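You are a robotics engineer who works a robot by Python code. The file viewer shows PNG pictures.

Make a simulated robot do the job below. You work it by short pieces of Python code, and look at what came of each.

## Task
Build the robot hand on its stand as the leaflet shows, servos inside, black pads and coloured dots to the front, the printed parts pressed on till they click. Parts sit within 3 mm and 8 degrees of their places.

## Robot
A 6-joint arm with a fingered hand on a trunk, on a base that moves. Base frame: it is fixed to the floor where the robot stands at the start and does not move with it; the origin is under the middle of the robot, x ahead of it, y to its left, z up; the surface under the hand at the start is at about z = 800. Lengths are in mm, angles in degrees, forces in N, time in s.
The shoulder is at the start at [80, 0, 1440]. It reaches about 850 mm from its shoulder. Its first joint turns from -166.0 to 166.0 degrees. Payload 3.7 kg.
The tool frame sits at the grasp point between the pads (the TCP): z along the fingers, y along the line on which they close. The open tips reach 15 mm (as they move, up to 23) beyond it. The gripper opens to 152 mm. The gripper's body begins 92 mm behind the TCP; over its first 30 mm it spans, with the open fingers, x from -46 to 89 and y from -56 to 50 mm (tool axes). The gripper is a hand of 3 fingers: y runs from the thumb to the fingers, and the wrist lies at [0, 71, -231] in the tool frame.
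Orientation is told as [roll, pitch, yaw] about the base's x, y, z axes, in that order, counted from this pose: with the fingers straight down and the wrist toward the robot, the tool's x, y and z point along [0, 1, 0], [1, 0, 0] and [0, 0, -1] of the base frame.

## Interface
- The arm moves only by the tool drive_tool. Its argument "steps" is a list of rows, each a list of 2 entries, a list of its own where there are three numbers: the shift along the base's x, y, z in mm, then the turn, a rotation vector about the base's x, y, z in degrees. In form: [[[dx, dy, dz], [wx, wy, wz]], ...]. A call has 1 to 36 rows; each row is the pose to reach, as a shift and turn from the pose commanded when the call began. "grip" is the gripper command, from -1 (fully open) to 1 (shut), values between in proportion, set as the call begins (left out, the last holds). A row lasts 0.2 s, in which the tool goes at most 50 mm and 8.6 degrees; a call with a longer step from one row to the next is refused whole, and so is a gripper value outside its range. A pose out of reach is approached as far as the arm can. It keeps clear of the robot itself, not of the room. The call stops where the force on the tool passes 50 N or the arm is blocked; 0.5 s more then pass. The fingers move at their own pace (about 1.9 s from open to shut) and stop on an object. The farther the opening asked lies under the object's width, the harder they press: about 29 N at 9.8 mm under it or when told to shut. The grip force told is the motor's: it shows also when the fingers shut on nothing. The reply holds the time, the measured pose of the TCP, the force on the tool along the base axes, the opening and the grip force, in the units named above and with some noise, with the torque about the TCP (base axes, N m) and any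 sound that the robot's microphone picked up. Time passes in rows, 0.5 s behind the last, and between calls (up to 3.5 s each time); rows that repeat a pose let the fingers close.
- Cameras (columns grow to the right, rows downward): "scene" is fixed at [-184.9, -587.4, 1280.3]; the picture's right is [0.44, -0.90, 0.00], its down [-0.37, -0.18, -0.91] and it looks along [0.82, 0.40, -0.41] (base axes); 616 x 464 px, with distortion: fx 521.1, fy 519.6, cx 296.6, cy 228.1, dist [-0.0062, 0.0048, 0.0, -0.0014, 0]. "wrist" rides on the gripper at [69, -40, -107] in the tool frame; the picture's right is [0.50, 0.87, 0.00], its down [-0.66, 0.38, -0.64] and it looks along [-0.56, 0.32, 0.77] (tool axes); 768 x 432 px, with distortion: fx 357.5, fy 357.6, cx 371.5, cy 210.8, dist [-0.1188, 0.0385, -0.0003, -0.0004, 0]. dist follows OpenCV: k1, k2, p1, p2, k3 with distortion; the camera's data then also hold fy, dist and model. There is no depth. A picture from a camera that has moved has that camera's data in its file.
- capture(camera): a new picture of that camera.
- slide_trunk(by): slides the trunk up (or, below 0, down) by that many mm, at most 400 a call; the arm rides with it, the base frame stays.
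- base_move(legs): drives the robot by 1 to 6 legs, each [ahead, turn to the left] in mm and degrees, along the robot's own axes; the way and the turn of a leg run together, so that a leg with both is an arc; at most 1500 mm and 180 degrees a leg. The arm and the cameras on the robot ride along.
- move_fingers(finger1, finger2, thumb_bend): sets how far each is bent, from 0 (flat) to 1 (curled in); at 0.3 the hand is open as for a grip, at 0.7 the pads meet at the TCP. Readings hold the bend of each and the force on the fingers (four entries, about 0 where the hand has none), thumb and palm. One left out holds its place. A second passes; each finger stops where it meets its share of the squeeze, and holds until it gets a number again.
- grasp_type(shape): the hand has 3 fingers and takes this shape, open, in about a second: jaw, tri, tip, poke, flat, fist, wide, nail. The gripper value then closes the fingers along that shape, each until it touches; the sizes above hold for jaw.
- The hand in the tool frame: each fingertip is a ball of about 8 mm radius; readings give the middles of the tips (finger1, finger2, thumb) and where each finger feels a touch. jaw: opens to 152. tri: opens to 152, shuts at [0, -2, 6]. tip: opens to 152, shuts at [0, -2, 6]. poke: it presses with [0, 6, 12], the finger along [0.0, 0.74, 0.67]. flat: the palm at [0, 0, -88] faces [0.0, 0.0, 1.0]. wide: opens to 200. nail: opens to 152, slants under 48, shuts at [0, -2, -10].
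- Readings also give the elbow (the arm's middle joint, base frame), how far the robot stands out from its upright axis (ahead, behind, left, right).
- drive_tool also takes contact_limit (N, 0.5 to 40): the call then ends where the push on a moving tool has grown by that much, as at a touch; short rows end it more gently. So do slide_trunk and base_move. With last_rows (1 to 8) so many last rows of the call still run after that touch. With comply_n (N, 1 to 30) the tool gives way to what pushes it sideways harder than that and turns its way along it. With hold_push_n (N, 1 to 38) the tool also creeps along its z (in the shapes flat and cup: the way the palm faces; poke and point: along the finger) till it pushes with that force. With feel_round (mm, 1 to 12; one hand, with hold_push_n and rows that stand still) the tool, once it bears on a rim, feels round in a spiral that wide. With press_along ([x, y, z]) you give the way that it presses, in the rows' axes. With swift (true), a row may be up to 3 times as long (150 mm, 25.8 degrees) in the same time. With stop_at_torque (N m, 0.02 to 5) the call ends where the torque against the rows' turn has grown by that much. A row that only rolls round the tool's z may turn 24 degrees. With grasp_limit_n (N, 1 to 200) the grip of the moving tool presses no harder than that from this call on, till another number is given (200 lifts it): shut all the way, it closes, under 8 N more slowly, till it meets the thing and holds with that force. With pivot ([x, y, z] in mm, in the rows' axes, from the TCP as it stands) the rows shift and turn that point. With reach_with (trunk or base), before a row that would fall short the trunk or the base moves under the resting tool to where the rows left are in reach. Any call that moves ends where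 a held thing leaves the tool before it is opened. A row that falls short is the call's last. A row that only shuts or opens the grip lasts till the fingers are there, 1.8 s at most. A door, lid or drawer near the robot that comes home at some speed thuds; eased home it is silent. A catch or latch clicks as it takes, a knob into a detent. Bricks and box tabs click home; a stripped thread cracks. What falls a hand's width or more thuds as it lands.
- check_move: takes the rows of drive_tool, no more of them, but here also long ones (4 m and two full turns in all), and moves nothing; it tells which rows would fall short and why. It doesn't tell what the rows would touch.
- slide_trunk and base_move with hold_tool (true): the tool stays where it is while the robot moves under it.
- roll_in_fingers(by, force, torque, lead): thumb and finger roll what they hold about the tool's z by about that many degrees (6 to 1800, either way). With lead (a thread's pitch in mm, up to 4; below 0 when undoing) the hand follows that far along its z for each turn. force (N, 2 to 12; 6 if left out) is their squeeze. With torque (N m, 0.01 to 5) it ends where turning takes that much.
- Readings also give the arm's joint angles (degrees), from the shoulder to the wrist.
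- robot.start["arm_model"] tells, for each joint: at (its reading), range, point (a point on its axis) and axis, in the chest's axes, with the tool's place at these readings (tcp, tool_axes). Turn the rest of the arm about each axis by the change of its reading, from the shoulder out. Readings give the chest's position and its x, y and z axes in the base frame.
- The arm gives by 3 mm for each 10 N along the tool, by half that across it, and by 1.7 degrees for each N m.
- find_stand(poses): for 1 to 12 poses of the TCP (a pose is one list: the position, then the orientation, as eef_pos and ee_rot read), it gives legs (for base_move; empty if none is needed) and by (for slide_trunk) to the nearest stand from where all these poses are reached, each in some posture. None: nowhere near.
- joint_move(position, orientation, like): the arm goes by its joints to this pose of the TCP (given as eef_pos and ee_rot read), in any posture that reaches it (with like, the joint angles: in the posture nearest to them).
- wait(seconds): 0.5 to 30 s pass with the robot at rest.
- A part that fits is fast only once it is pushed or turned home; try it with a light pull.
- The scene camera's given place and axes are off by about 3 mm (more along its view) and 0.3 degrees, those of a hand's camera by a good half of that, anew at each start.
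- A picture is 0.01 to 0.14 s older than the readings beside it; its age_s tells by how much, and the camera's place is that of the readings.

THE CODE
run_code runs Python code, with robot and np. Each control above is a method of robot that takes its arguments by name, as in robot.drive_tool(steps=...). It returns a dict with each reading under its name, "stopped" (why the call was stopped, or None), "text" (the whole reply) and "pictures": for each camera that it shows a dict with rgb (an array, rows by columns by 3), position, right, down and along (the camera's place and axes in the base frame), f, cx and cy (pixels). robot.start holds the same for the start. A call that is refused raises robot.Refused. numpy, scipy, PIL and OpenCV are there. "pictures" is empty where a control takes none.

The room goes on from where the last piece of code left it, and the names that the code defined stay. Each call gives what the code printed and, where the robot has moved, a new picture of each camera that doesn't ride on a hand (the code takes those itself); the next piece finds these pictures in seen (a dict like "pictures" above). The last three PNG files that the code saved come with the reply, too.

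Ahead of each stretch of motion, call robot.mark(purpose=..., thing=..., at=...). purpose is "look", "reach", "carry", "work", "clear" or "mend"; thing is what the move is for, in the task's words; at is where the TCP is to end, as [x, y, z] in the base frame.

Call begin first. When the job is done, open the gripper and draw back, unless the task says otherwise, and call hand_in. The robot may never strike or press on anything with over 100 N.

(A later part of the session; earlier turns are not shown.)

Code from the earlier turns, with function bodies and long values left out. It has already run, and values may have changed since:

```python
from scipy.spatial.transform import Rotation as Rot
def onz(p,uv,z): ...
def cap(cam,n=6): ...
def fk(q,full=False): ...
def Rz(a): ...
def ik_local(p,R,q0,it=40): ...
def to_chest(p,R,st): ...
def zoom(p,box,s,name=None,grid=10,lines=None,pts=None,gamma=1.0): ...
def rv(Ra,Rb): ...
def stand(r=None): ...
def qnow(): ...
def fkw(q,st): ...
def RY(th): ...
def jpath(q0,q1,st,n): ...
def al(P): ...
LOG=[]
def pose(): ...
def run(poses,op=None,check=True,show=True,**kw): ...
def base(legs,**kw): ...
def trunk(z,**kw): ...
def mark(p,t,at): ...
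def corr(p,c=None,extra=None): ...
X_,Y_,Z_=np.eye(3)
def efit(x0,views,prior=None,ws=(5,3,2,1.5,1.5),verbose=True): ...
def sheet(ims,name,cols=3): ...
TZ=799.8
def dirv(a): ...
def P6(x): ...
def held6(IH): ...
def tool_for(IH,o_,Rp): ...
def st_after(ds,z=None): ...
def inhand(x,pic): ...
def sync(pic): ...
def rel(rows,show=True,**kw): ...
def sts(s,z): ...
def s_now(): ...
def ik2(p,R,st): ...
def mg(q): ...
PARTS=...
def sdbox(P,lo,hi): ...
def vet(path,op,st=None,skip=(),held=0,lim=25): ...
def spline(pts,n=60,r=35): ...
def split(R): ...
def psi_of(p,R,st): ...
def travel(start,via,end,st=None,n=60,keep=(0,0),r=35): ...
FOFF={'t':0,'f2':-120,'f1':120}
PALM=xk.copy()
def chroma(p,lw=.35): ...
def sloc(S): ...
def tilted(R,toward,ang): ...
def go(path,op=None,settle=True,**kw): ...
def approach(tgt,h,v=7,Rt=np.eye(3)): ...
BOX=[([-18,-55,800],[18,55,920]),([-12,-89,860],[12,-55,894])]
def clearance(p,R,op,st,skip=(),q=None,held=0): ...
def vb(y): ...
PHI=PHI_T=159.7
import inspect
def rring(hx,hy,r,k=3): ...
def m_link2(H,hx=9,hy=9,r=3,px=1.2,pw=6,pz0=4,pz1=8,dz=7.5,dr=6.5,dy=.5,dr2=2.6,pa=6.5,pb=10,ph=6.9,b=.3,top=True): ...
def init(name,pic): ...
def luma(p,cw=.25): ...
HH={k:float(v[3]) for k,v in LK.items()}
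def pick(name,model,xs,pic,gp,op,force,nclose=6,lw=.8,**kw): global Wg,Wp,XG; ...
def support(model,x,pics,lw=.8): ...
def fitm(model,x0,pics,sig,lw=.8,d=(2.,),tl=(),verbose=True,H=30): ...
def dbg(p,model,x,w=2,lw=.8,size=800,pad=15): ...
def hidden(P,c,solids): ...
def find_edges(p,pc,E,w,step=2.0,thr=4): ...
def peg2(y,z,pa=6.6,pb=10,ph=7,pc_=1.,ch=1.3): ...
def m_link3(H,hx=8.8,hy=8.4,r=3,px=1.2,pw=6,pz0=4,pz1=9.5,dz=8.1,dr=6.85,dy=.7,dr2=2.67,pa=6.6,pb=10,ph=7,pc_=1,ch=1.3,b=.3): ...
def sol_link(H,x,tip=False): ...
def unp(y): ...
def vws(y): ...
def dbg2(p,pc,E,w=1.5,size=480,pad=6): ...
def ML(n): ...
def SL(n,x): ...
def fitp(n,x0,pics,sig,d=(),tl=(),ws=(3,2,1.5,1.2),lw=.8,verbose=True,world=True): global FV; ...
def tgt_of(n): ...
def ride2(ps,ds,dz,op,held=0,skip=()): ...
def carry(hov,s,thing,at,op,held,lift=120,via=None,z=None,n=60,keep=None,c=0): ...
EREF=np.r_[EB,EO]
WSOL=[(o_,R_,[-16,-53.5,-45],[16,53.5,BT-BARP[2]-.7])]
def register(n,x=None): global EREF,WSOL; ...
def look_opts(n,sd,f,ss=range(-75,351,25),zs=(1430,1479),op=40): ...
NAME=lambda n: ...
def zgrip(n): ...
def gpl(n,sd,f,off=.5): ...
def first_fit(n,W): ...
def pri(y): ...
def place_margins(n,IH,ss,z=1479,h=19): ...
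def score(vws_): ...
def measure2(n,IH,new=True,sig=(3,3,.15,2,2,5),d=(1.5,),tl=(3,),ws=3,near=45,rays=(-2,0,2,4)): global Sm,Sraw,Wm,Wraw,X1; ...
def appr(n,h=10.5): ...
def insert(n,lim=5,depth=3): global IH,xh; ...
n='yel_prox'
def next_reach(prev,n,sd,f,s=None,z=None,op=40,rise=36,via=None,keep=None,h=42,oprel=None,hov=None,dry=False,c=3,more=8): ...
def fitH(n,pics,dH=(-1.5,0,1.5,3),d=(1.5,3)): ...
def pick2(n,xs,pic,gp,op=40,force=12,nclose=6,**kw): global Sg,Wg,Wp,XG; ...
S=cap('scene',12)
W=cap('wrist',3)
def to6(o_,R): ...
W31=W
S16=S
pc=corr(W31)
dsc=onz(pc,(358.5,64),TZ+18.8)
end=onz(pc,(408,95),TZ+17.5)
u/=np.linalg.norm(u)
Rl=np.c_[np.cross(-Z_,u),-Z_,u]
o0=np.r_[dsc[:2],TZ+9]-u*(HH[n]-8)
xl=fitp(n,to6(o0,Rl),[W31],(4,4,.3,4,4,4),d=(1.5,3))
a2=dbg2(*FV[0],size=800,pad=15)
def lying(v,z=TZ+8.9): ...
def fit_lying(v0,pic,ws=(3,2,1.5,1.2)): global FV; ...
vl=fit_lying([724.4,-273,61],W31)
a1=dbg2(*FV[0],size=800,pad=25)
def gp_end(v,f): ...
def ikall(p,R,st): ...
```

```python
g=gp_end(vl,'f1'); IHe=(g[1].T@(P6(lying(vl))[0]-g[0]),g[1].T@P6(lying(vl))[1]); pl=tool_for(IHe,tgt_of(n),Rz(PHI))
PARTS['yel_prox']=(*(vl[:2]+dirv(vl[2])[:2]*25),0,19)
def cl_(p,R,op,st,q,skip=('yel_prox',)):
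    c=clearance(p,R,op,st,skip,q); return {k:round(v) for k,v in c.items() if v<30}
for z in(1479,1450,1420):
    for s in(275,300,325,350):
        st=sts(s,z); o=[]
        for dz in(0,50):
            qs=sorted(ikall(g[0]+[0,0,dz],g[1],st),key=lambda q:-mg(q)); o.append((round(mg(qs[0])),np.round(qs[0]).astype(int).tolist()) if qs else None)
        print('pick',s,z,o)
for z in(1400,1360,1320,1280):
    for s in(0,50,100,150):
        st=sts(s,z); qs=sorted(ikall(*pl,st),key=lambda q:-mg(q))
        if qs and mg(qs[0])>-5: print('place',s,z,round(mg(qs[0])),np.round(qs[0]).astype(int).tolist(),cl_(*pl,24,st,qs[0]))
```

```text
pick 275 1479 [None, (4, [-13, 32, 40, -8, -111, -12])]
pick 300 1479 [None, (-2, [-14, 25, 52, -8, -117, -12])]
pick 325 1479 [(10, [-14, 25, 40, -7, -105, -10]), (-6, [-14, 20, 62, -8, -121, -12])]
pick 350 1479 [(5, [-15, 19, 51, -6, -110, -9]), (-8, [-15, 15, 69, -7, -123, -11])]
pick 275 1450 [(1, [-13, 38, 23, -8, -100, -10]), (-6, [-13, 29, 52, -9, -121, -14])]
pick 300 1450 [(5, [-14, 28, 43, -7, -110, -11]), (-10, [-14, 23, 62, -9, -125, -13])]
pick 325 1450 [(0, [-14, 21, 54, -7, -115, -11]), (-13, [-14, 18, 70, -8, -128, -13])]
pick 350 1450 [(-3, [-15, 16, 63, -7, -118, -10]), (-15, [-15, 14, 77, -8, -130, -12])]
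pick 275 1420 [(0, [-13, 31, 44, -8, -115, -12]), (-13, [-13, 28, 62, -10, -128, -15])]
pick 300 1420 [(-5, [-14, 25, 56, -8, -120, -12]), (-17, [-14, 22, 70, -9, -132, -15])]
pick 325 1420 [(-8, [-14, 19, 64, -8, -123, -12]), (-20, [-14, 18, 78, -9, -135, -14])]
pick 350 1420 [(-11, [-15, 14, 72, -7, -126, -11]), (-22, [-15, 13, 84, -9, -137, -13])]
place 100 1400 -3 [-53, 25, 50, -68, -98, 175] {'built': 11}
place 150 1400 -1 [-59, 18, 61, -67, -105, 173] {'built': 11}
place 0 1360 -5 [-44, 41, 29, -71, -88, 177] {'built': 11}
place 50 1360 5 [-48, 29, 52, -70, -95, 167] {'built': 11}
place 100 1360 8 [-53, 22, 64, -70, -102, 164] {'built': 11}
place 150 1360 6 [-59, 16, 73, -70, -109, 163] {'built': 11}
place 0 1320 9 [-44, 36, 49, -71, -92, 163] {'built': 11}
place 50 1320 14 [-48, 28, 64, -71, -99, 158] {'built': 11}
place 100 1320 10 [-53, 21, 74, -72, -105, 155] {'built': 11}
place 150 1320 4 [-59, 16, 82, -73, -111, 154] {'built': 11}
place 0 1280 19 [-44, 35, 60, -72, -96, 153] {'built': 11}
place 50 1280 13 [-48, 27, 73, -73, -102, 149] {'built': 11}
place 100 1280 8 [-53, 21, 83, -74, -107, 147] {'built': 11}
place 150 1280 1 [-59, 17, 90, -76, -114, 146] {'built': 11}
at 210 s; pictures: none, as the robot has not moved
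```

```python
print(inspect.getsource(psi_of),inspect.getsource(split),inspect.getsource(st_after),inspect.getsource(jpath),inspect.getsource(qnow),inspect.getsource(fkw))
print([l for t in LOG[-12:] for l in t.split('\n') if l.startswith(('fingertips','gripper_width'))])
for s in(310,315,320,325,330):
    st=sts(s,1476); print(s,[round(mg(ik2(g[0]+[0,0,dz],tilted(g[1],-15,a),st))) for dz,a in((-2,0),(17,0),(17,2),(40,0),(40,6),(40,10))],round(mg(ik2(*pose(),st))))
st=sts(322,1476); hov=(g[0]+[0,0,40],tilted(g[1],-15,7)); p,R=pose()
path=travel((p,R),[(p+hov[0])/2+[0,0,8]],hov,st=st); vet(path,44,st=st)
```

```text
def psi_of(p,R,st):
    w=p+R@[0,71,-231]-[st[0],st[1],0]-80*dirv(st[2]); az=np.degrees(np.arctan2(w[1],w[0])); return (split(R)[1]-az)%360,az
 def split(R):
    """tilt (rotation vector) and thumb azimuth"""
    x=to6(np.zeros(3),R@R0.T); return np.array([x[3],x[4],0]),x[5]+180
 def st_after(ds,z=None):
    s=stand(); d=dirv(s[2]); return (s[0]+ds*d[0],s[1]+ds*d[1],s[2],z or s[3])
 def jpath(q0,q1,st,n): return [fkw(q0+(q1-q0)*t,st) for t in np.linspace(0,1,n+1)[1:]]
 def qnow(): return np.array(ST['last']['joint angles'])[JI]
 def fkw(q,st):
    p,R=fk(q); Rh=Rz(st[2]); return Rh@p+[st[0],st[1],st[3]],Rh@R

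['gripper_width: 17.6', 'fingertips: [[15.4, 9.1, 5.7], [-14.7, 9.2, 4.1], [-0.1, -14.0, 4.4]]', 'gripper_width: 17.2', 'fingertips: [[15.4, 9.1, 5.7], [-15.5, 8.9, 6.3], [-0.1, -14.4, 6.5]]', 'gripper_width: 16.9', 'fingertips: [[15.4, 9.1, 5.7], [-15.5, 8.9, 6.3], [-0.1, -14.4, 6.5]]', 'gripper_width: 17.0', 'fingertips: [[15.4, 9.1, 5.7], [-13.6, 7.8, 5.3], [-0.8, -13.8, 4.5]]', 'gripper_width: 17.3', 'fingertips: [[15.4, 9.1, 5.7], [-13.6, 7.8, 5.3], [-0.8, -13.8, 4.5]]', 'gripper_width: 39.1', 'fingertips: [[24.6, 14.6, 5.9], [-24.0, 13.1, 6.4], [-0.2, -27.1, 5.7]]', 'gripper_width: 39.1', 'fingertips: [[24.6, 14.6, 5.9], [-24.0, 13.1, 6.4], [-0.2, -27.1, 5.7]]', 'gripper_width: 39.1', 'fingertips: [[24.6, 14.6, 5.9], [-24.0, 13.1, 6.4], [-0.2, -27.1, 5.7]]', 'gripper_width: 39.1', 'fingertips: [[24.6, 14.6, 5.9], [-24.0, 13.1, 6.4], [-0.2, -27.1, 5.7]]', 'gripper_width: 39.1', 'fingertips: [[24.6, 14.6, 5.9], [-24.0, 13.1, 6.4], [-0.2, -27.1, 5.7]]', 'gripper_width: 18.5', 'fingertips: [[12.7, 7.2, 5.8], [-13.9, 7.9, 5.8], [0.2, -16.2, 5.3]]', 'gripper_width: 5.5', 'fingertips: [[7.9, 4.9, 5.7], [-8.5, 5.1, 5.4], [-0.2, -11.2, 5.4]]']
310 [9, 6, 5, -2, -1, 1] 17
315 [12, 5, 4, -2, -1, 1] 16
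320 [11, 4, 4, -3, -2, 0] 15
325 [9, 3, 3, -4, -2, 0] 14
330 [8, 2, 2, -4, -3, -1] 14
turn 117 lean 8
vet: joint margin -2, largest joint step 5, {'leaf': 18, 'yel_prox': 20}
at 210 s; pictures: none, as the robot has not moved
```

```python
SP=311; st=sts(SP,1476); hov=(g[0]+[0,0,27],g[1]); p,R=pose()
path=travel((p,R),[hov[0]+[-10,-4,22]],hov,st=st); vet(path,44,st=st)
def vetq(qs,st,op,IH_=None,skip=('yel_prox',)):
    best={}; m=99; cl=1e9
    for q in qs:
        p,R=fkw(q,st); m=min(m,mg(q))
        for k,v in clearance(p,R,op,st,skip,q).items(): best[k]=min(best.get(k,1e9),v)
        if IH_ is not None:
            for h in(8,25,45):
                P=p+R@(IH_[0]+IH_[1][:,2]*h); L=(P-[*PALM[:2],0])@Rz(PHI); best['part_built']=min(best.get('part_built',1e9),min(float(sdbox(L[None],*b)[0]) for b in BOX)-12)
                for k,(x,y,f,hh) in PARTS.items():
                    if k not in skip: best['part_'+k]=min(best.get('part_'+k,1e9),float(sdbox(((P-[x,y,800])@Rz(f))[None],[-10,-10,0],[10,10,hh])[0])-12)
    print('margin %.0f'%m,{k:round(v) for k,v in best.items() if v<45}); return m,min(best.values())
SQ,ZQ=75,1330; stq=sts(SQ,ZQ)
hq=(pl[0]+[0,0,30],pl[1]); qh=max(ikall(*hq,stq),key=mg); qe=max(ikall(*pl,stq),key=mg); print(qh,mg(qh),qe,mg(qe))
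q0=ik2(*hov,st); print(q0)
qs=[q0+(qh-q0)*t for t in np.linspace(0,1,30)]; vetq(qs,st,24,IHe)
for t in np.linspace(0,1,9):
    q=q0+(qh-q0)*t; p_,R_=fkw(q,st); print(al(p_),round(np.degrees(np.arccos(-R_[2,2]))),R_@IHe[1][:,2],al(fk(q,True)[2][2]@Rz(st[2]).T+[st[0],st[1],st[3]]))
for s,z in((SP,1476),(200,1476),(SQ,1476),(SQ,1400),(SQ,ZQ)): vetq([qh],sts(s,z),24,IHe)
```

```text
turn 117 lean 12
vet: joint margin 1, largest joint step 14, {'leaf': 21, 'yel_prox': 11}
[ -50.6   24.    74.1  -72.6 -103.3  151.9] 11.735748178432317 [ -50.6   24.3   67.1  -71.2 -101.2  158.5] 13.532234850102782
[ -13.9   24.6   48.9   -7.4 -112.9  -11.1]
margin 2 {'table': 27, 'leaf': -21, 'red_prox': 41, 'yel_tip': 31, 'part_yel_tip': 13}
code130:19: RuntimeWarning: invalid value encountered in arccos
  q=q0+(qh-q0)*t; p_,R_=fkw(q,st); print(al(p_),round(np.degrees(np.arccos(-R_[2,2]))),R_@IHe[1][:,2],al(fk(q,True)[2][2]@Rz(st[2]).T+[st[0],st[1],st[3]]))
Traceback (most recent call last):
  File "code130", line 19, in <module>
    q=q0+(qh-q0)*t; p_,R_=fkw(q,st); print(al(p_),round(np.degrees(np.arccos(-R_[2,2]))),R_@IHe[1][:,2],al(fk(q,True)[2][2]@Rz(st[2]).T+[st[0],st[1],st[3]]))
                                                  ~~~~~^^^^^^^^^^^^^^^^^^^^^^^^^^^^^^^^^
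ValueError: cannot convert float NaN to integer
at 210 s; pictures: none, as the robot has not moved
```

```python
def jl(a,b,k=30): return [a+(b-a)*t for t in np.linspace(0,1,k)]
for dz,q1 in((40,-42),(60,-38),(70,-32),(70,-26),(80,-20)):
    qm=max(ikall(pl[0]+[0,0,dz],pl[1],stq),key=mg).copy(); qm[0]=q1; print(dz,q1,qm,al(fkw(qm,st)[0]),al(fkw(qm,stq)[0]))
    vetq(jl(q0,qm),st,24,IHe); vetq([qm],sts(190,1476),24,IHe); vetq([qm],sts(SQ,1400),24,IHe); vetq(jl(qm,qh,12),stq,24,IHe)
```

```text
40 -42 [ -42.    24.1   76.2  -73.  -103.9  149.8] [ 805.    11.  1155.5] [ 569.5   27.3 1009.5]
margin 2 {'table': 27, 'leaf': 7, 'red_prox': 41, 'yel_tip': 28, 'part_yel_tip': 12}
margin 11 {}
margin 11 {}
margin 11 {'built': 11, 'part_built': -11}
60 -38 [ -38.    24.4   80.   -74.1 -105.1  145.7] [ 806.2  -14.5 1175.5] [ 570.8    1.7 1029.5]
margin 2 {'table': 27, 'wall': 43, 'leaf': 22, 'red_prox': 41, 'yel_tip': 29, 'part_yel_tip': 12}
margin 10 {}
margin 10 {}
margin 10 {'built': 15, 'part_built': -10}
70 -32 [ -32.    24.6   81.8  -74.6 -105.6  143.7] [ 804.7  -52.9 1185.5] [ 569.3  -36.7 1039.5]
margin 2 {'table': 27, 'wall': 36, 'leaf': 34, 'red_prox': 41, 'yel_tip': 27, 'part_yel_tip': 11}
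margin 9 {}
margin 9 {}
margin 9 {'built': 14, 'part_built': -10}
70 -26 [ -26.    24.6   81.8  -74.6 -105.6  143.7] [ 799.3  -91.  1185.5] [ 563.8  -74.7 1039.5]
margin 2 {'table': 27, 'wall': 34, 'leaf': 40, 'red_prox': 41, 'yel_tip': 25, 'part_yel_tip': 11}
margin 9 {}
margin 9 {}
margin 9 {'built': 13, 'part_built': -10}
80 -20 [ -20.    24.9   83.5  -75.2 -106.1  141.7] [ 789.8 -128.2 1195.5] [ 554.4 -111.9 1049.5]
margin 2 {'table': 27, 'wall': 34, 'leaf': 41, 'red_prox': 41, 'yel_tip': 24, 'part_yel_tip': 10}
margin 9 {}
margin 9 {}
margin 9 {'built': 13, 'part_built': -9}
at 210 s; pictures: none, as the robot has not moved
```

```python
mark('mend','fallen yellow proximal link',hov[0])
base([[SP-s_now(),0]],hold_tool=True); print(s_now())
st=stand(); p,R=pose(); path=travel((p,R),[hov[0]+[-10,-4,18]],hov,keep=(0,0)); m=vet(path,44); print(m)
```

```text
t 213.7 pos [722.0, -247.4, 924.0] rot [6.6, 1.0, -116.2] F [0.5, 0.7, 0.0] T [0.01, 0.01, -0.01] w 0.0 gf 11.8 ff [0.0, 0.0, 0.0, 0.1, 0.0, 0.1] stop None
stand [ 334.  -135.5  -23.7 1475.8] [335.4, -134.2, -24.0] [483.0, 268.0, 304.0, 304.0]
311.8930047971272
turn 117 lean 12
vet: joint margin 1, largest joint step 8, {'leaf': 22, 'yel_prox': 12}
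(np.float64(0.9791524385233004), np.float64(11.949681099111814), np.float64(7.9904286311160035))
at 214 s; pictures: scene
```

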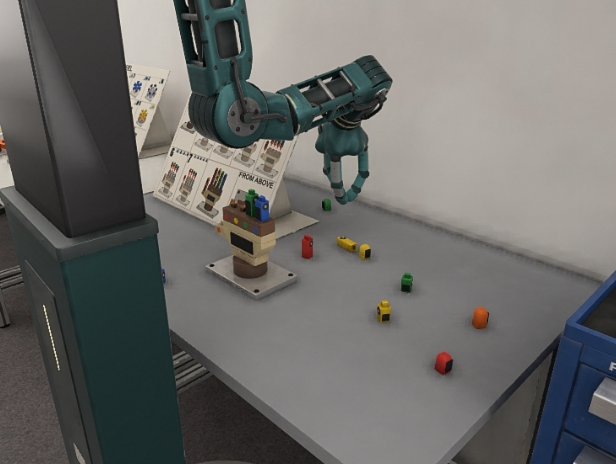

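```python
go(path,op=44,w=8)
W32=cap('wrist',3); vl2=fit_lying(vl,W32); sheet([dbg2(*FV[0],size=700,pad=25),zoom(W32,(150,0,600,330),700/330,None,grid=0)],'a.png')
sync(W32); print(gp_end(vl2,'f1')[0]-pose()[0], qnow())
```

```text
t 218.1 pos [743.5, -237.1, 842.0] rot [0.0, 0.1, 1.2] F [0.3, -0.5, -0.2] T [0.01, -0.01, -0.02] w 42.7 gf 0.0 ff [0.0, 0.0, 0.0, 0.0, 0.1, 0.0] stop None
   >> ["joints allow a turn about the tool's z of: [180.0, -160.0]"]
lying [ 724.9 -272.    59.9] 105
[  0.1   1.7 -25.9] [ -13.9   24.6   48.9   -7.5 -112.9  -11.3]
at 218 s; pictures: scene, a.png
```

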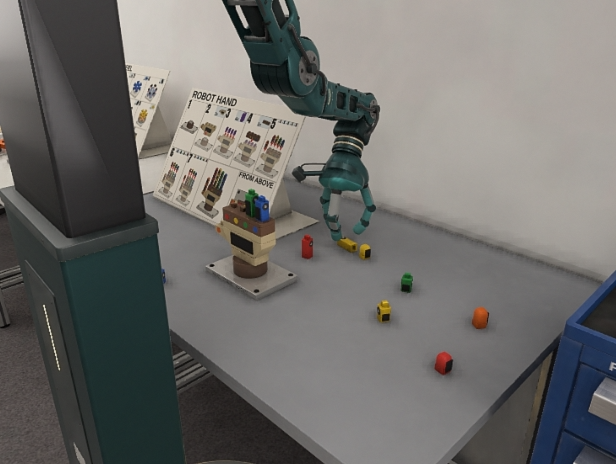

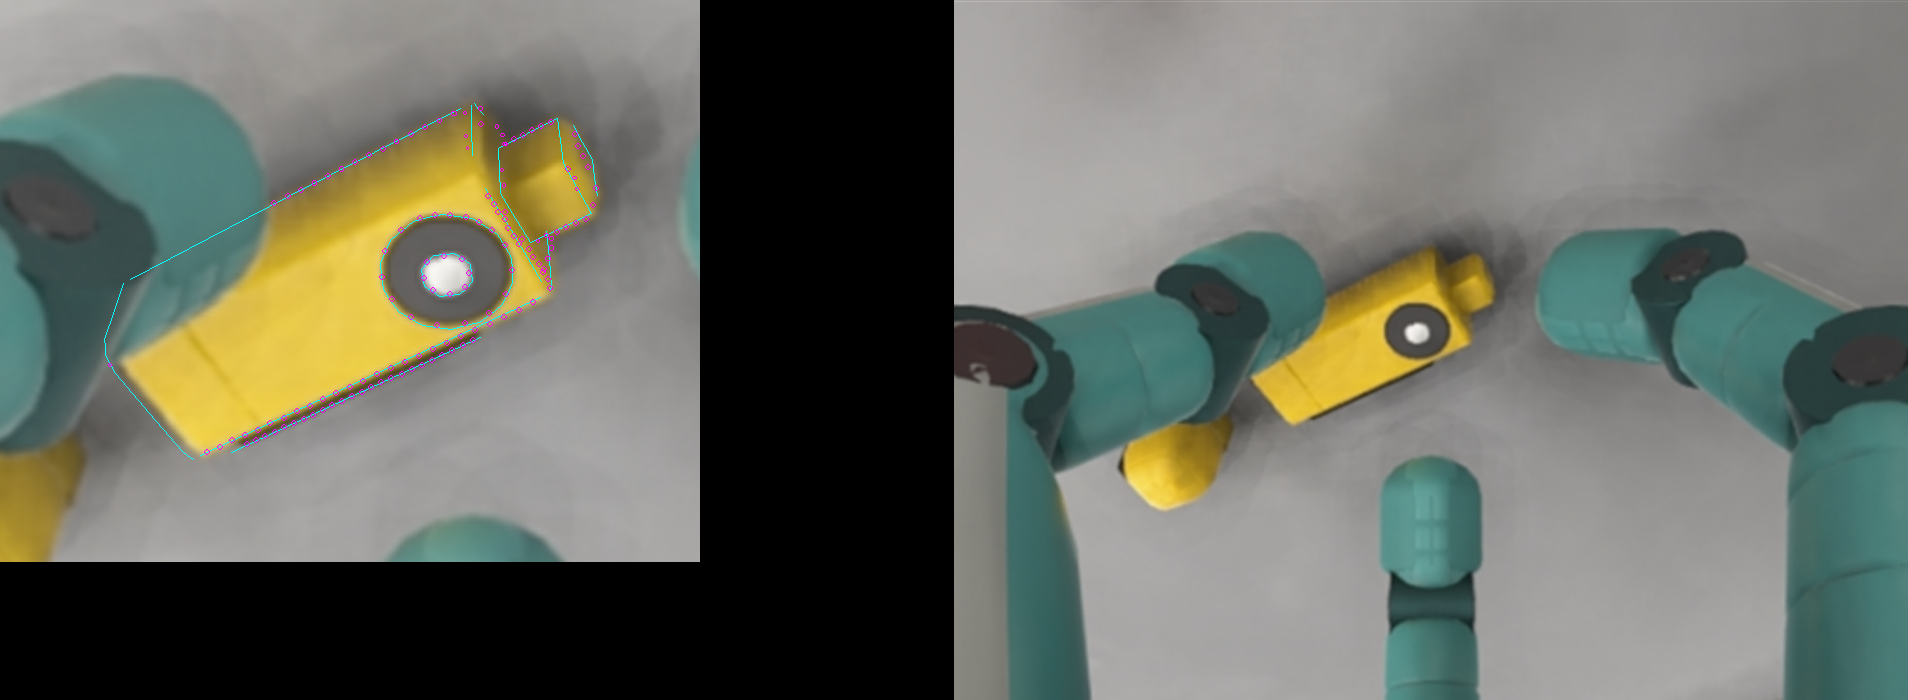

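```python
g=gp_end(vl2,'f1'); mark('mend','fallen yellow proximal link',g[0])
p,R=pose(); ps=[(g[0]+[0,0,z],g[1]) for z in(21,16,11,7,4,2.5,1,-.5,-2,-3.5)]+[(g[0]+[0,0,-2.5],g[1])]
r=run(ps,check=False,contact_limit=2.0,last_rows=1)
W33=cap('wrist',3); vl3=fit_lying(vl2,W33); sheet([dbg2(*FV[0],size=700,pad=35),zoom(cap('scene',10),(315,205,385,270),10,None,grid=0)],'a.png')
sync(W33); print(gp_end(vl3,'f1')[0]-pose()[0], qnow())
```

```text
t 221.1 pos [745.3, -236.1, 815.5] rot [0.0, 0.0, 0.0] F [0.1, 0.4, -0.2] T [-0.02, 0.05, 0.01] w 42.6 gf 0.1 ff [0.1, 0.0, 0.0, 0.0, 0.0, 0.1] stop None
   >> ["joints allow a turn about the tool's z of: [180.0, -160.0]", 'a touch in row 10; it went on from row 11']
lying [ 726.7 -272.2   60.2] 95
[-0.3 -0.5 -2. ] [ -14.    29.1   34.6   -6.3 -103.2   -8.9]
at 221 s; pictures: scene, a.png
```

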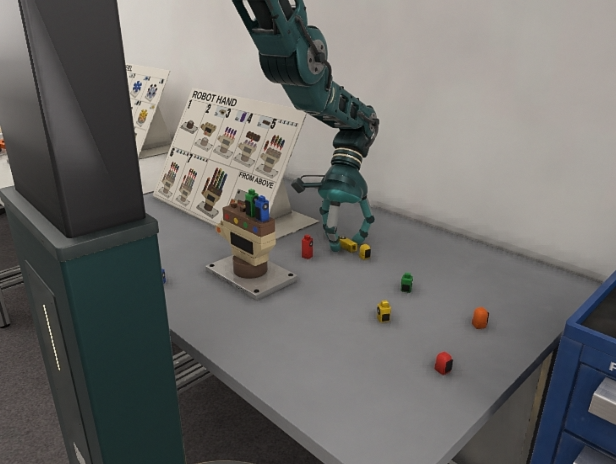

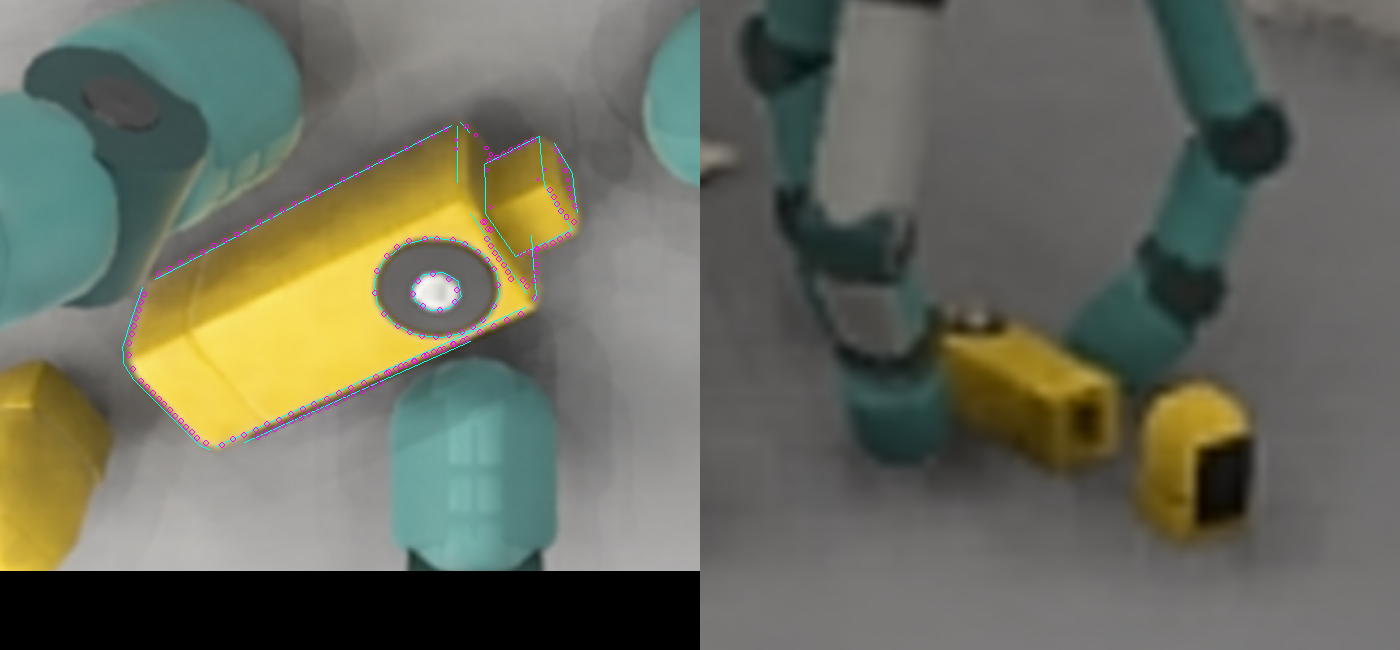

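```python
r=rel([[0,0,0]]*9,op=0,grasp_limit_n=7); print(r['fingertips'],r['bend'])
W34=cap('wrist',3); vl4=fit_lying(vl3,W34); sheet([dbg2(*FV[0],size=700,pad=35),zoom(cap('scene',10),(315,205,385,270),10,None,grid=0)],'a.png')
```

```text
t 224.0 pos [745.4, -236.1, 815.8] rot [0.0, 0.0, 0.0] F [0.1, 1.0, 0.1] T [-0.02, -0.02, 0.0] w 18.7 gf 6.4 ff [4.7, 7.1, 0.1, 0.0, 7.2, 0.0] stop None
   >> ['mean force: [0.01, -0.12, 0.12]', 'touch: [[9.2, 6.0, 4.2], [-14.3, 5.4, 7.1], [-2.9, -11.9, 5.8]]', "joints allow a turn about the tool's z of: [180.0, -160.0]"]
[[14.6, 9.3, 5.2], [-17.0, 10.2, 7.1], [-0.7, -16.5, 5.1]] [0.66, 0.64, 0.65]
lying [ 726.3 -272.7   59.4] 80
at 224 s; pictures: scene, a.png
```

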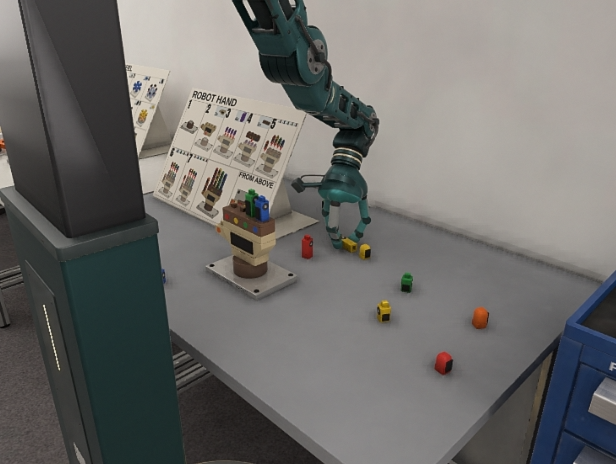

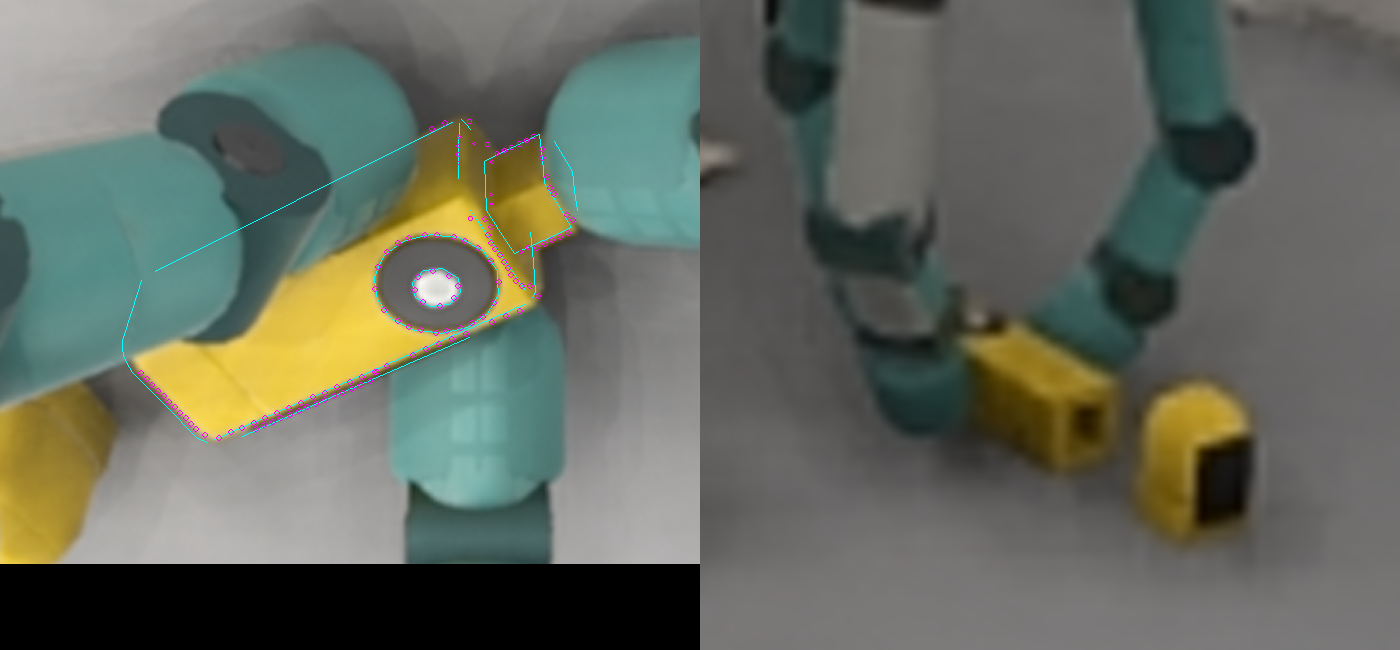

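```python
IH=inhand(lying(vl4),W34); print(IH); PARTS.pop('yel_prox',None)
mark('mend','yellow proximal link',pose()[0]+[0,0,27])
r=rel([[0,0,z] for z in(2,6,12,19,25,27)])
W35=cap('wrist',3); sync(W35); x=fitp(n,held6(IH),[W35],(2,2,.3,4,4,4),d=(1.5,)); I2=inhand(x,W35); print(I2[0]-IH[0],rv(IH[1],I2[1])); dbg2(*FV[0],size=700,pad=35).save('a.png')
```

```text
(array([-36.9, -21.9,   8.6]), array([[-0.5,  0. ,  0.9],
       [ 0.9, -0. ,  0.5],
       [ 0. ,  1. ,  0. ]]))
t 225.7 pos [746.5, -235.5, 844.3] rot [0.1, 0.0, 0.0] F [0.1, -0.7, -0.1] T [0.0, -0.02, 0.0] w 19.3 gf 7.1 ff [4.9, 7.5, 0.0, 0.0, 7.6, 0.1] stop None
   >> ['touch: [[10.2, 5.7, 4.8], [-13.9, 5.7, 5.5], [-3.3, -11.5, 6.4]]', "joints allow a turn about the tool's z of: [180.0, -160.0]"]
 scores [106, 106, 106, 106, 89] [ 725.7 -272.3  834.9  -75.6   42.4  -30.9]
[0.7 0.6 0.9] [-3.2  2.1 -1.2]
at 226 s; pictures: scene, a.png
```

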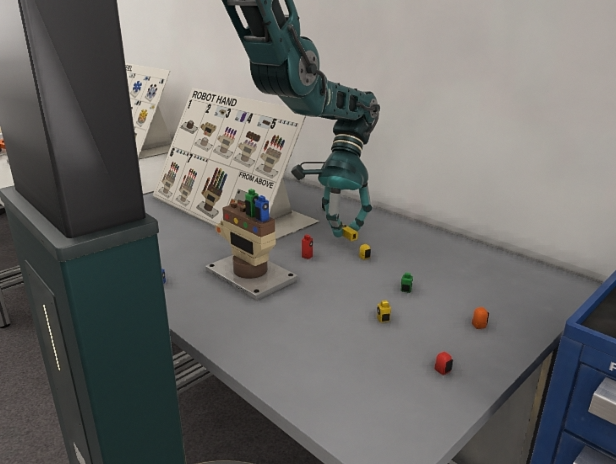

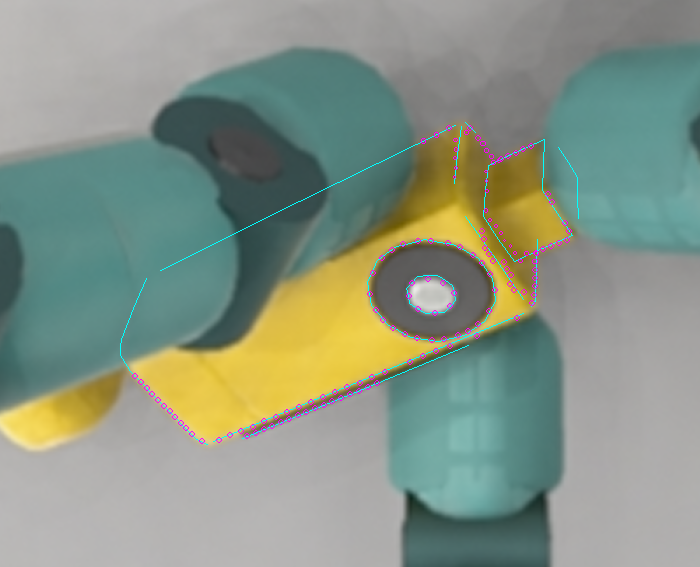

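```python
IH=(IH[0]-[0,0,.8],IH[1]); pl=tool_for(IH,tgt_of(n),Rz(PHI))
d_=dirv(stand()[2]); stq=st_after(SQ-s_now(),ZQ)
qm=max(ikall(pl[0]+[0,0,70],pl[1],stq),key=mg).copy(); qm[0]=-30; st=stand(); q0=qnow()
qs=jl(q0,qm,60); m=vetq(qs,st,20,IH); assert m[0]>0 and m[1]>8
sync(W35); p0,R0_=fkw(q0,st); e=pose()[0]-p0; print(e,rv(R0_,pose()[1]))
path=[(p_+e*(1-i/59),R_) for i,(p_,R_) in enumerate(fkw(q,st) for q in qs)][1:]
mark('mend','yellow proximal link',pl[0])
r=go(path,settle=False,v=30,w=7); print(qnow(),qm)
```

```text
margin 2 {'table': 29, 'wall': 35, 'leaf': 38, 'red_prox': 41, 'yel_tip': 28, 'part_yel_tip': 11}
[ 2.  -0.4  0.4] [-0.2  0.  -0. ]
t 233.7 pos [733.2, -331.1, 1186.7] rot [90.1, -30.5, 138.7] F [0.0, 0.6, 0.0] T [0.0, 0.02, 0.01] w 19.1 gf 7.2 ff [3.3, 7.7, 0.0, 0.1, 7.7, 0.1] stop None
   >> ['touch: [[10.1, 6.5, 6.2], [-14.9, 5.4, 6.2], [-3.2, -12.4, 5.8]]', "joints allow a turn about the tool's z of: [30.0, -20.0]"]
[ -30.1   24.9   81.9  -74.5 -106.3  143.1] [ -30.    25.    81.6  -74.4 -106.   143.2]
at 234 s; pictures: scene
```

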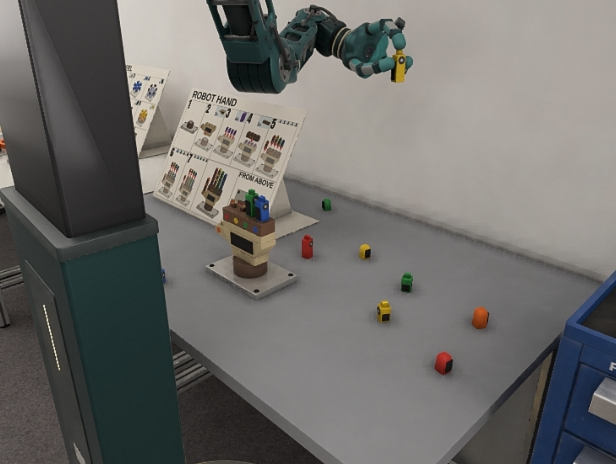

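```python
q=qnow()
for ds,z in((-80,None),(-160,None),(SQ-s_now(),None),(SQ-s_now(),ZQ)): m=vetq([q],st_after(ds,z),20,IH); assert m[1]>15
base([[SQ-s_now(),0]]); trunk(ZQ)
st=stand(); pl=tool_for(IH,tgt_of(n),Rz(PHI)); q0=qnow(); qa=max(ikall(pl[0]+[0,0,68],pl[1],st),key=mg); qb=max(ikall(pl[0]+[0,0,24],pl[1],st),key=mg)
qs=jl(q0,qa,14)+jl(qa,qb,8)[1:]; m=vetq(qs,st,20,IH); print(q0,qa,qb)
W36=cap('wrist',3); sync(W36); x=fitp(n,held6(IH),[W36],(2,2,2,4,4,4),d=(1.5,)); I2=inhand(x,W36); print(I2[0]-IH[0],rv(IH[1],I2[1])); sheet([dbg2(*FV[0],size=700,pad=35),zoom(W36,(0,0,768,432),1.4,None,grid=0)],'a.png')
```

```text
margin 9 {}
margin 9 {}
margin 9 {}
margin 9 {'built': 29}
t 236.1 pos [513.4, -235.3, 1186.6] rot [89.6, -30.5, 138.9] F [0.8, -0.7, -0.1] T [-0.02, -0.01, 0.0] w 19.1 gf 6.7 ff [3.3, 7.3, 0.1, 0.0, 7.5, 0.1] stop None
   >> ['touch: [[10.5, 4.8, 6.2], [-13.9, 4.5, 5.5], [-2.8, -11.0, 6.2]]']
stand [ 115.2  -38.3  -23.7 1475.8] [112.2, -35.7, -23.9] [576.0, 268.0, 304.0, 304.0]
t 238.5 pos [513.3, -236.2, 1042.9] rot [89.6, -30.4, 138.8] F [0.0, -0.4, -0.1] T [-0.01, 0.0, 0.01] w 19.1 gf 6.2 ff [3.1, 7.3, 0.0, 0.0, 7.4, 0.1] stop None
   >> ['touch: [[10.2, 4.7, 5.8], [-13.7, 4.5, 5.9], [-3.3, -12.5, 5.7]]']
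stand [ 113.9  -39.2  -23.7 1332. ]
margin 9 {'built': 18, 'part_built': 6}
[ -30.    24.9   82.1  -74.3 -106.2  143.2] [ -50.5   25.4   80.   -74.  -105.4  144.3] [ -50.5   25.    71.2  -71.8 -102.7  153.4]
 scores [130, 130, 130, 122, 111] [ 508.2 -241.5 1001.4   -1.2    3.2  137.8]
[1.1 0.5 1. ] [-2.5  2.6 -1.6]
at 238 s; pictures: scene
```

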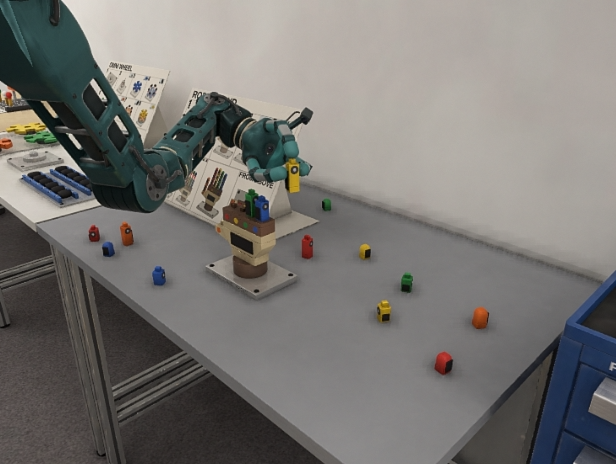

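```python
S17=sloc(cap('scene',12)); xs_=fitp(n,x,[S17],(4,4,4,2,2,4),d=(1.5,3)); a2=dbg2(*FV[0],size=700,pad=10)
x2=fitp(n,x,[W36,S17,S17],(3,3,3,3,3,4)); sheet([dbg2(*FV[0],size=700,pad=25),a2,dbg2(*FV[1],size=700,pad=10)],'b.png'); I3=inhand(x2,W36); print(I3[0]-IH[0],rv(IH[1],I3[1]))
```

```text
scores [57, 57, 57, 57, 50, 49] [ 508.4 -240.   999.7   -0.7   -0.   140.5]
 scores [201] [ 507.2 -241.7 1000.8   -0.9    2.4  137.5]
[0.3 0.7 1.8] [-2.4  1.7 -1.3]
at 238 s; pictures: none, as the robot has not moved
```

View /workdir/runs/start0/b.png

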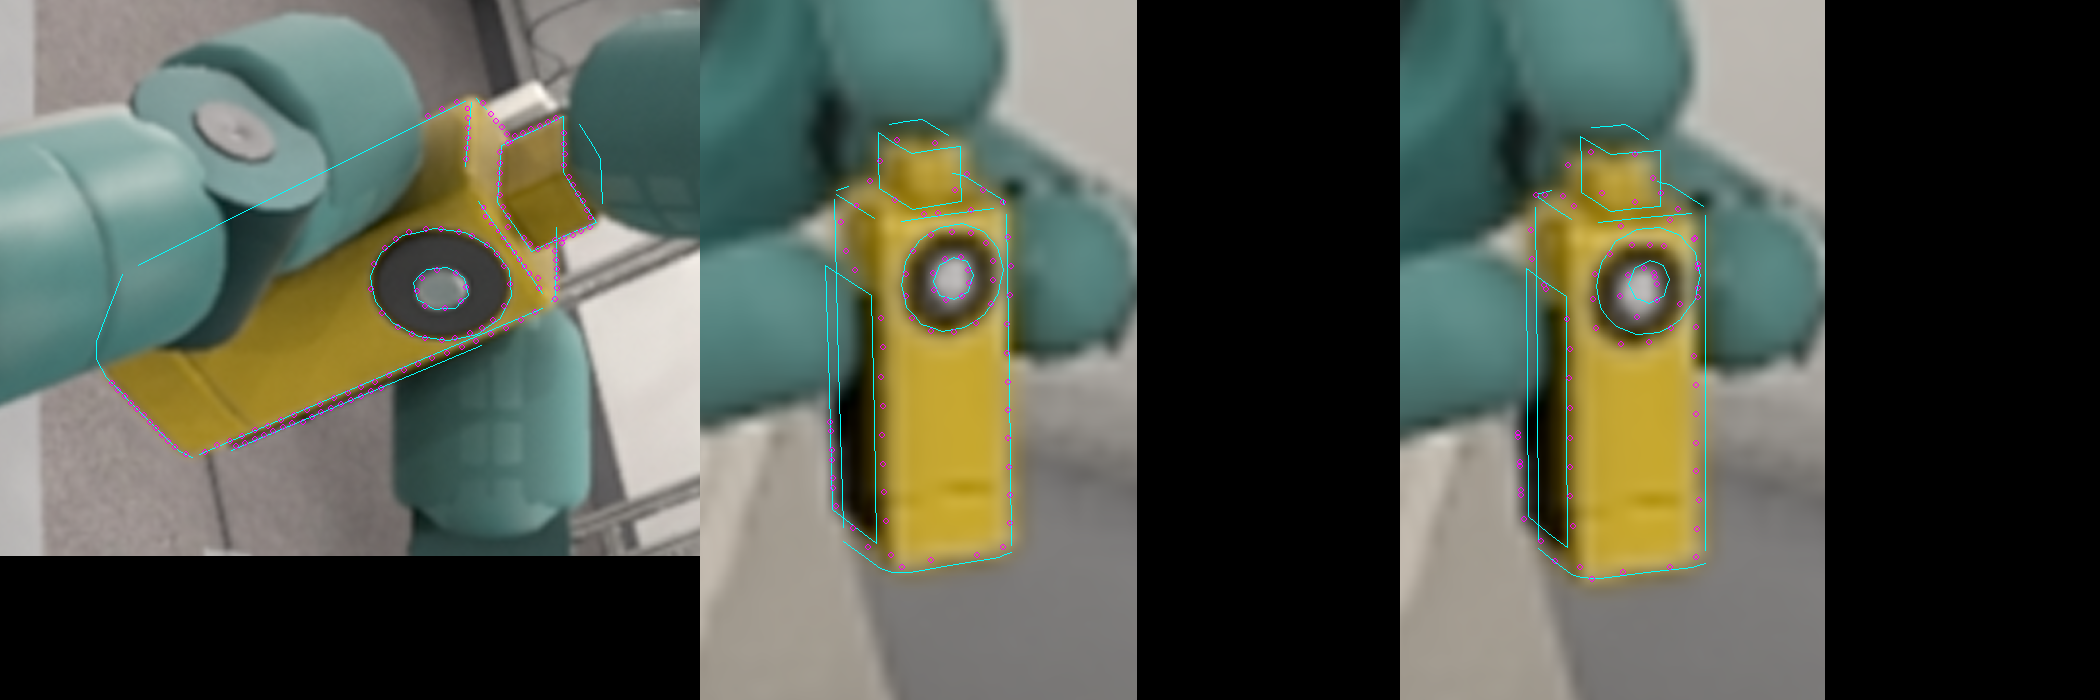

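```python
xm=x2.copy(); xm[3:]=[-.9,1.3,138.8]; xm[0]+=.6; IH=inhand(xm,W36); sync(W36)
pl=tool_for(IH,tgt_of(n),Rz(PHI)); q0=qnow(); qa=max(ikall(pl[0]+[0,0,68],pl[1],st),key=mg); qb=max(ikall(pl[0]+[0,0,24],pl[1],st),key=mg); print(qa,qb)
p,R=pose(); P,u=spline([p,pl[0]+[0,0,66],pl[0]+[0,0,24]],40,20); wv=Rot.from_matrix(pl[1]@R.T).as_rotvec(); tt=np.clip(u/(u[-1]-40),0,1)
path=[(P[i],Rot.from_rotvec(wv*tt[i]).as_matrix()@R) for i in range(1,40)]
qs=[]; q=q0
for p_,R_ in path: q,e=ik_local(*to_chest(p_,R_,st),q,20); qs.append(q)
m=vetq(qs,st,20,IH); assert m[0]>3 and m[1]>2
mark('carry','yellow proximal link',pl[0]); r=go(path,v=25,w=6)
xh,IH=measure2(n,IH,sig=(2,2,2,2,2,3),near=60)
```

```text
[ -50.4   25.4   81.6  -73.  -105.6  144.6] [ -50.4   24.7   73.2  -70.8 -102.8  153.5]
margin 8 {'built': 18, 'part_built': 6}
t 241.2 pos [556.5, -111.2, 992.3] rot [87.9, -30.1, 160.6] F [-0.2, -0.6, 0.1] T [0.01, 0.04, -0.01] w 19.2 gf 7.3 ff [3.2, 7.9, 0.0, 0.0, 7.8, 0.0] stop None
   >> ['touch: [[9.5, 4.5, 6.1], [-14.3, 5.2, 6.0], [-3.9, -12.1, 6.1]]', "joints allow a turn about the tool's z of: [20.0, -30.0]"]
fit [(127, 0.21)]
 cam shift [ 1.47  1.48  0.42  0.02  0.21 -0.1 ]
 wrist only [ 556.3 -115.4  950.8   -1.1    1.4  157.8]
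 along ray [(np.float64(0.3), 122, 41), (np.float64(0.3), 123, 41), (np.float64(-0.1), 124, 36), (np.float64(-1.7), 92, 54)]
 both       [ 554.5 -116.5  949.1    0.6   -0.7  158.3]
 off target [ 0.5  0.9 21.3] yaw -1.4 in hand [-37.9 -21.3  10.6]
at 241 s; pictures: scene, fit.png
```

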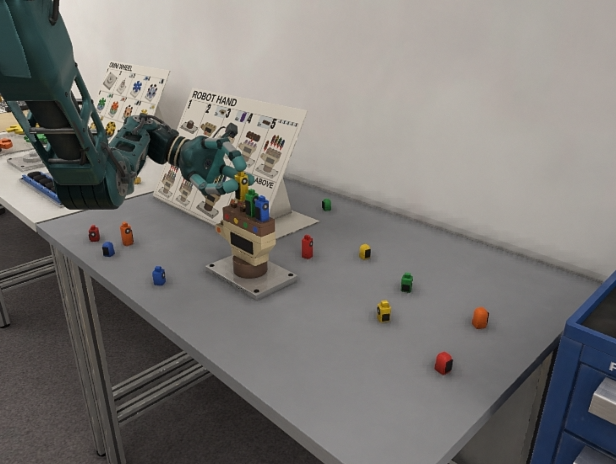

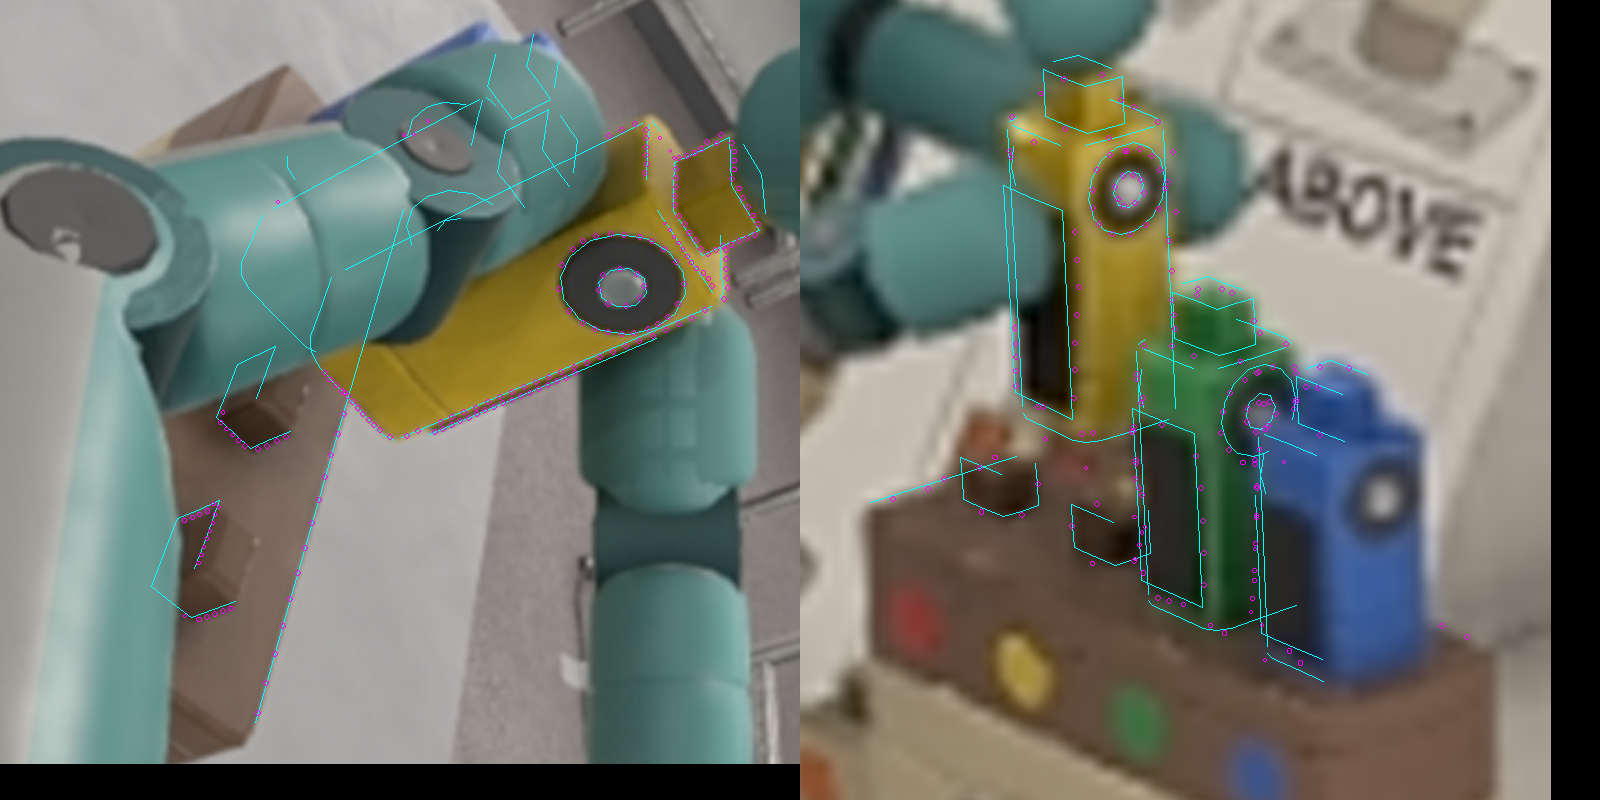

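```python
def scene_bias(S,names):
    """shift of the scene camera (across its view) that best fits what is built"""
    pc=corr(S); cp={**chroma(S,.8),'solids':WSOL+SL(n,xh)}; r_=np.array(pc['right']); dn=np.array(pc['down'])
    def vw(y):
        E=EREF.copy(); E[:,:2]+=r_*y[0]+dn*y[1]; return [(cp,pc,E[np.linalg.norm(E[:,0]-xh[:3],axis=1)<80])]
    return efit([0,0],vw,lambda y:y/5,ws=(1.5,1.2,1.2))
print('scene bias',scene_bias(Sm,None))
v=xh[:3]+[0,0,25]-corr(Wm)['position']; v/=np.linalg.norm(v); print(v)
xs_=fitp(n,xh,[Sm],(3,3,3,2,2,3),d=(1,)); pc=corr(Sm); vs=xs_[:3]-pc['position']; vs/=np.linalg.norm(vs)
for h in(0,38):
    A=P6(X1)[0]+P6(X1)[1][:,2]*h; B=P6(xs_)[0]+P6(xs_)[1][:,2]*h; va=A-corr(Wm)['position']; va/=np.linalg.norm(va)
    t=np.linalg.lstsq(np.c_[va,-vs],B-A,rcond=None)[0]; print(h,A+va*t[0]-tgt_of(n),B+vs*t[1]-tgt_of(n))
```

```text
fit [(179, 0.2)]
scene bias [-0.   0.4]
[-0.7 -0.6 -0.4]
 scores [57, 57, 57, 57, 57] [ 554.7 -116.7  948.9    0.6   -1.2  159.8]
0 [ 0.2  0.4 21.3] [ 0.2  0.5 21.3]
38 [-0.5 -0.1 59.3] [-0.6  0.  59.3]
at 241 s; pictures: none, as the robot has not moved
```

```python
r=approach(tgt_of(n),10.5); print(r['stopped'],r['force'],r['finger forces'])
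xh,IH=measure2(n,IH,sig=(.7,.7,.7,2,2,3),near=60,d=(),tl=())
def cross(n):
    xs_=fitp(n,xh,[Sm],(3,3,3,2,2,3),d=(1,)); pc=corr(Sm); vs=xs_[:3]-pc['position']; vs/=np.linalg.norm(vs); print('scene bias',scene_bias(Sm,None))
    for h in(0,HH[n]-8):
        A=P6(X1)[0]+P6(X1)[1][:,2]*h; B=P6(xs_)[0]+P6(xs_)[1][:,2]*h; va=A-corr(Wm)['position']; va/=np.linalg.norm(va)
        t=np.linalg.lstsq(np.c_[va,-vs],B-A,rcond=None)[0]; print(h,A+va*t[0]-tgt_of(n),B+vs*t[1]-tgt_of(n))
cross(n)
```

```text
None [0.1, 0.3, -0.3] [3.2, 7.4, 0.0, 0.0, 7.6, 0.1]
fit [(169, 0.18)]
 cam shift [-0.34  0.35 -0.85  0.24 -0.1   0.01]
 wrist only [ 554.9 -116.9  938.8   -1.4    1.7  160. ]
 along ray [(np.float64(0.7), 115, 35), (np.float64(-0.5), 116, 53), (np.float64(-0.5), 115, 53), (np.float64(-0.5), 115, 53)]
 both       [ 554.4 -117.2  938.3   -0.9    1.1  159.9]
 off target [ 0.4  0.2 10.5] yaw 0.2 in hand [-36.3 -21.7   9.3]
 scores [53, 53, 52, 52, 52] [ 554.8 -117.3  938.1   -1.    -0.3  160.8]
fit [(179, 0.17)]
scene bias [-0.1  0.4]
0 [ 0.2 -0.  10.4] [ 0.3 -0.2 10.4]
37.5 [ 0.7  0.4 47.8] [ 0.5  0.7 47.7]
at 242 s; pictures: scene, fit.png
```

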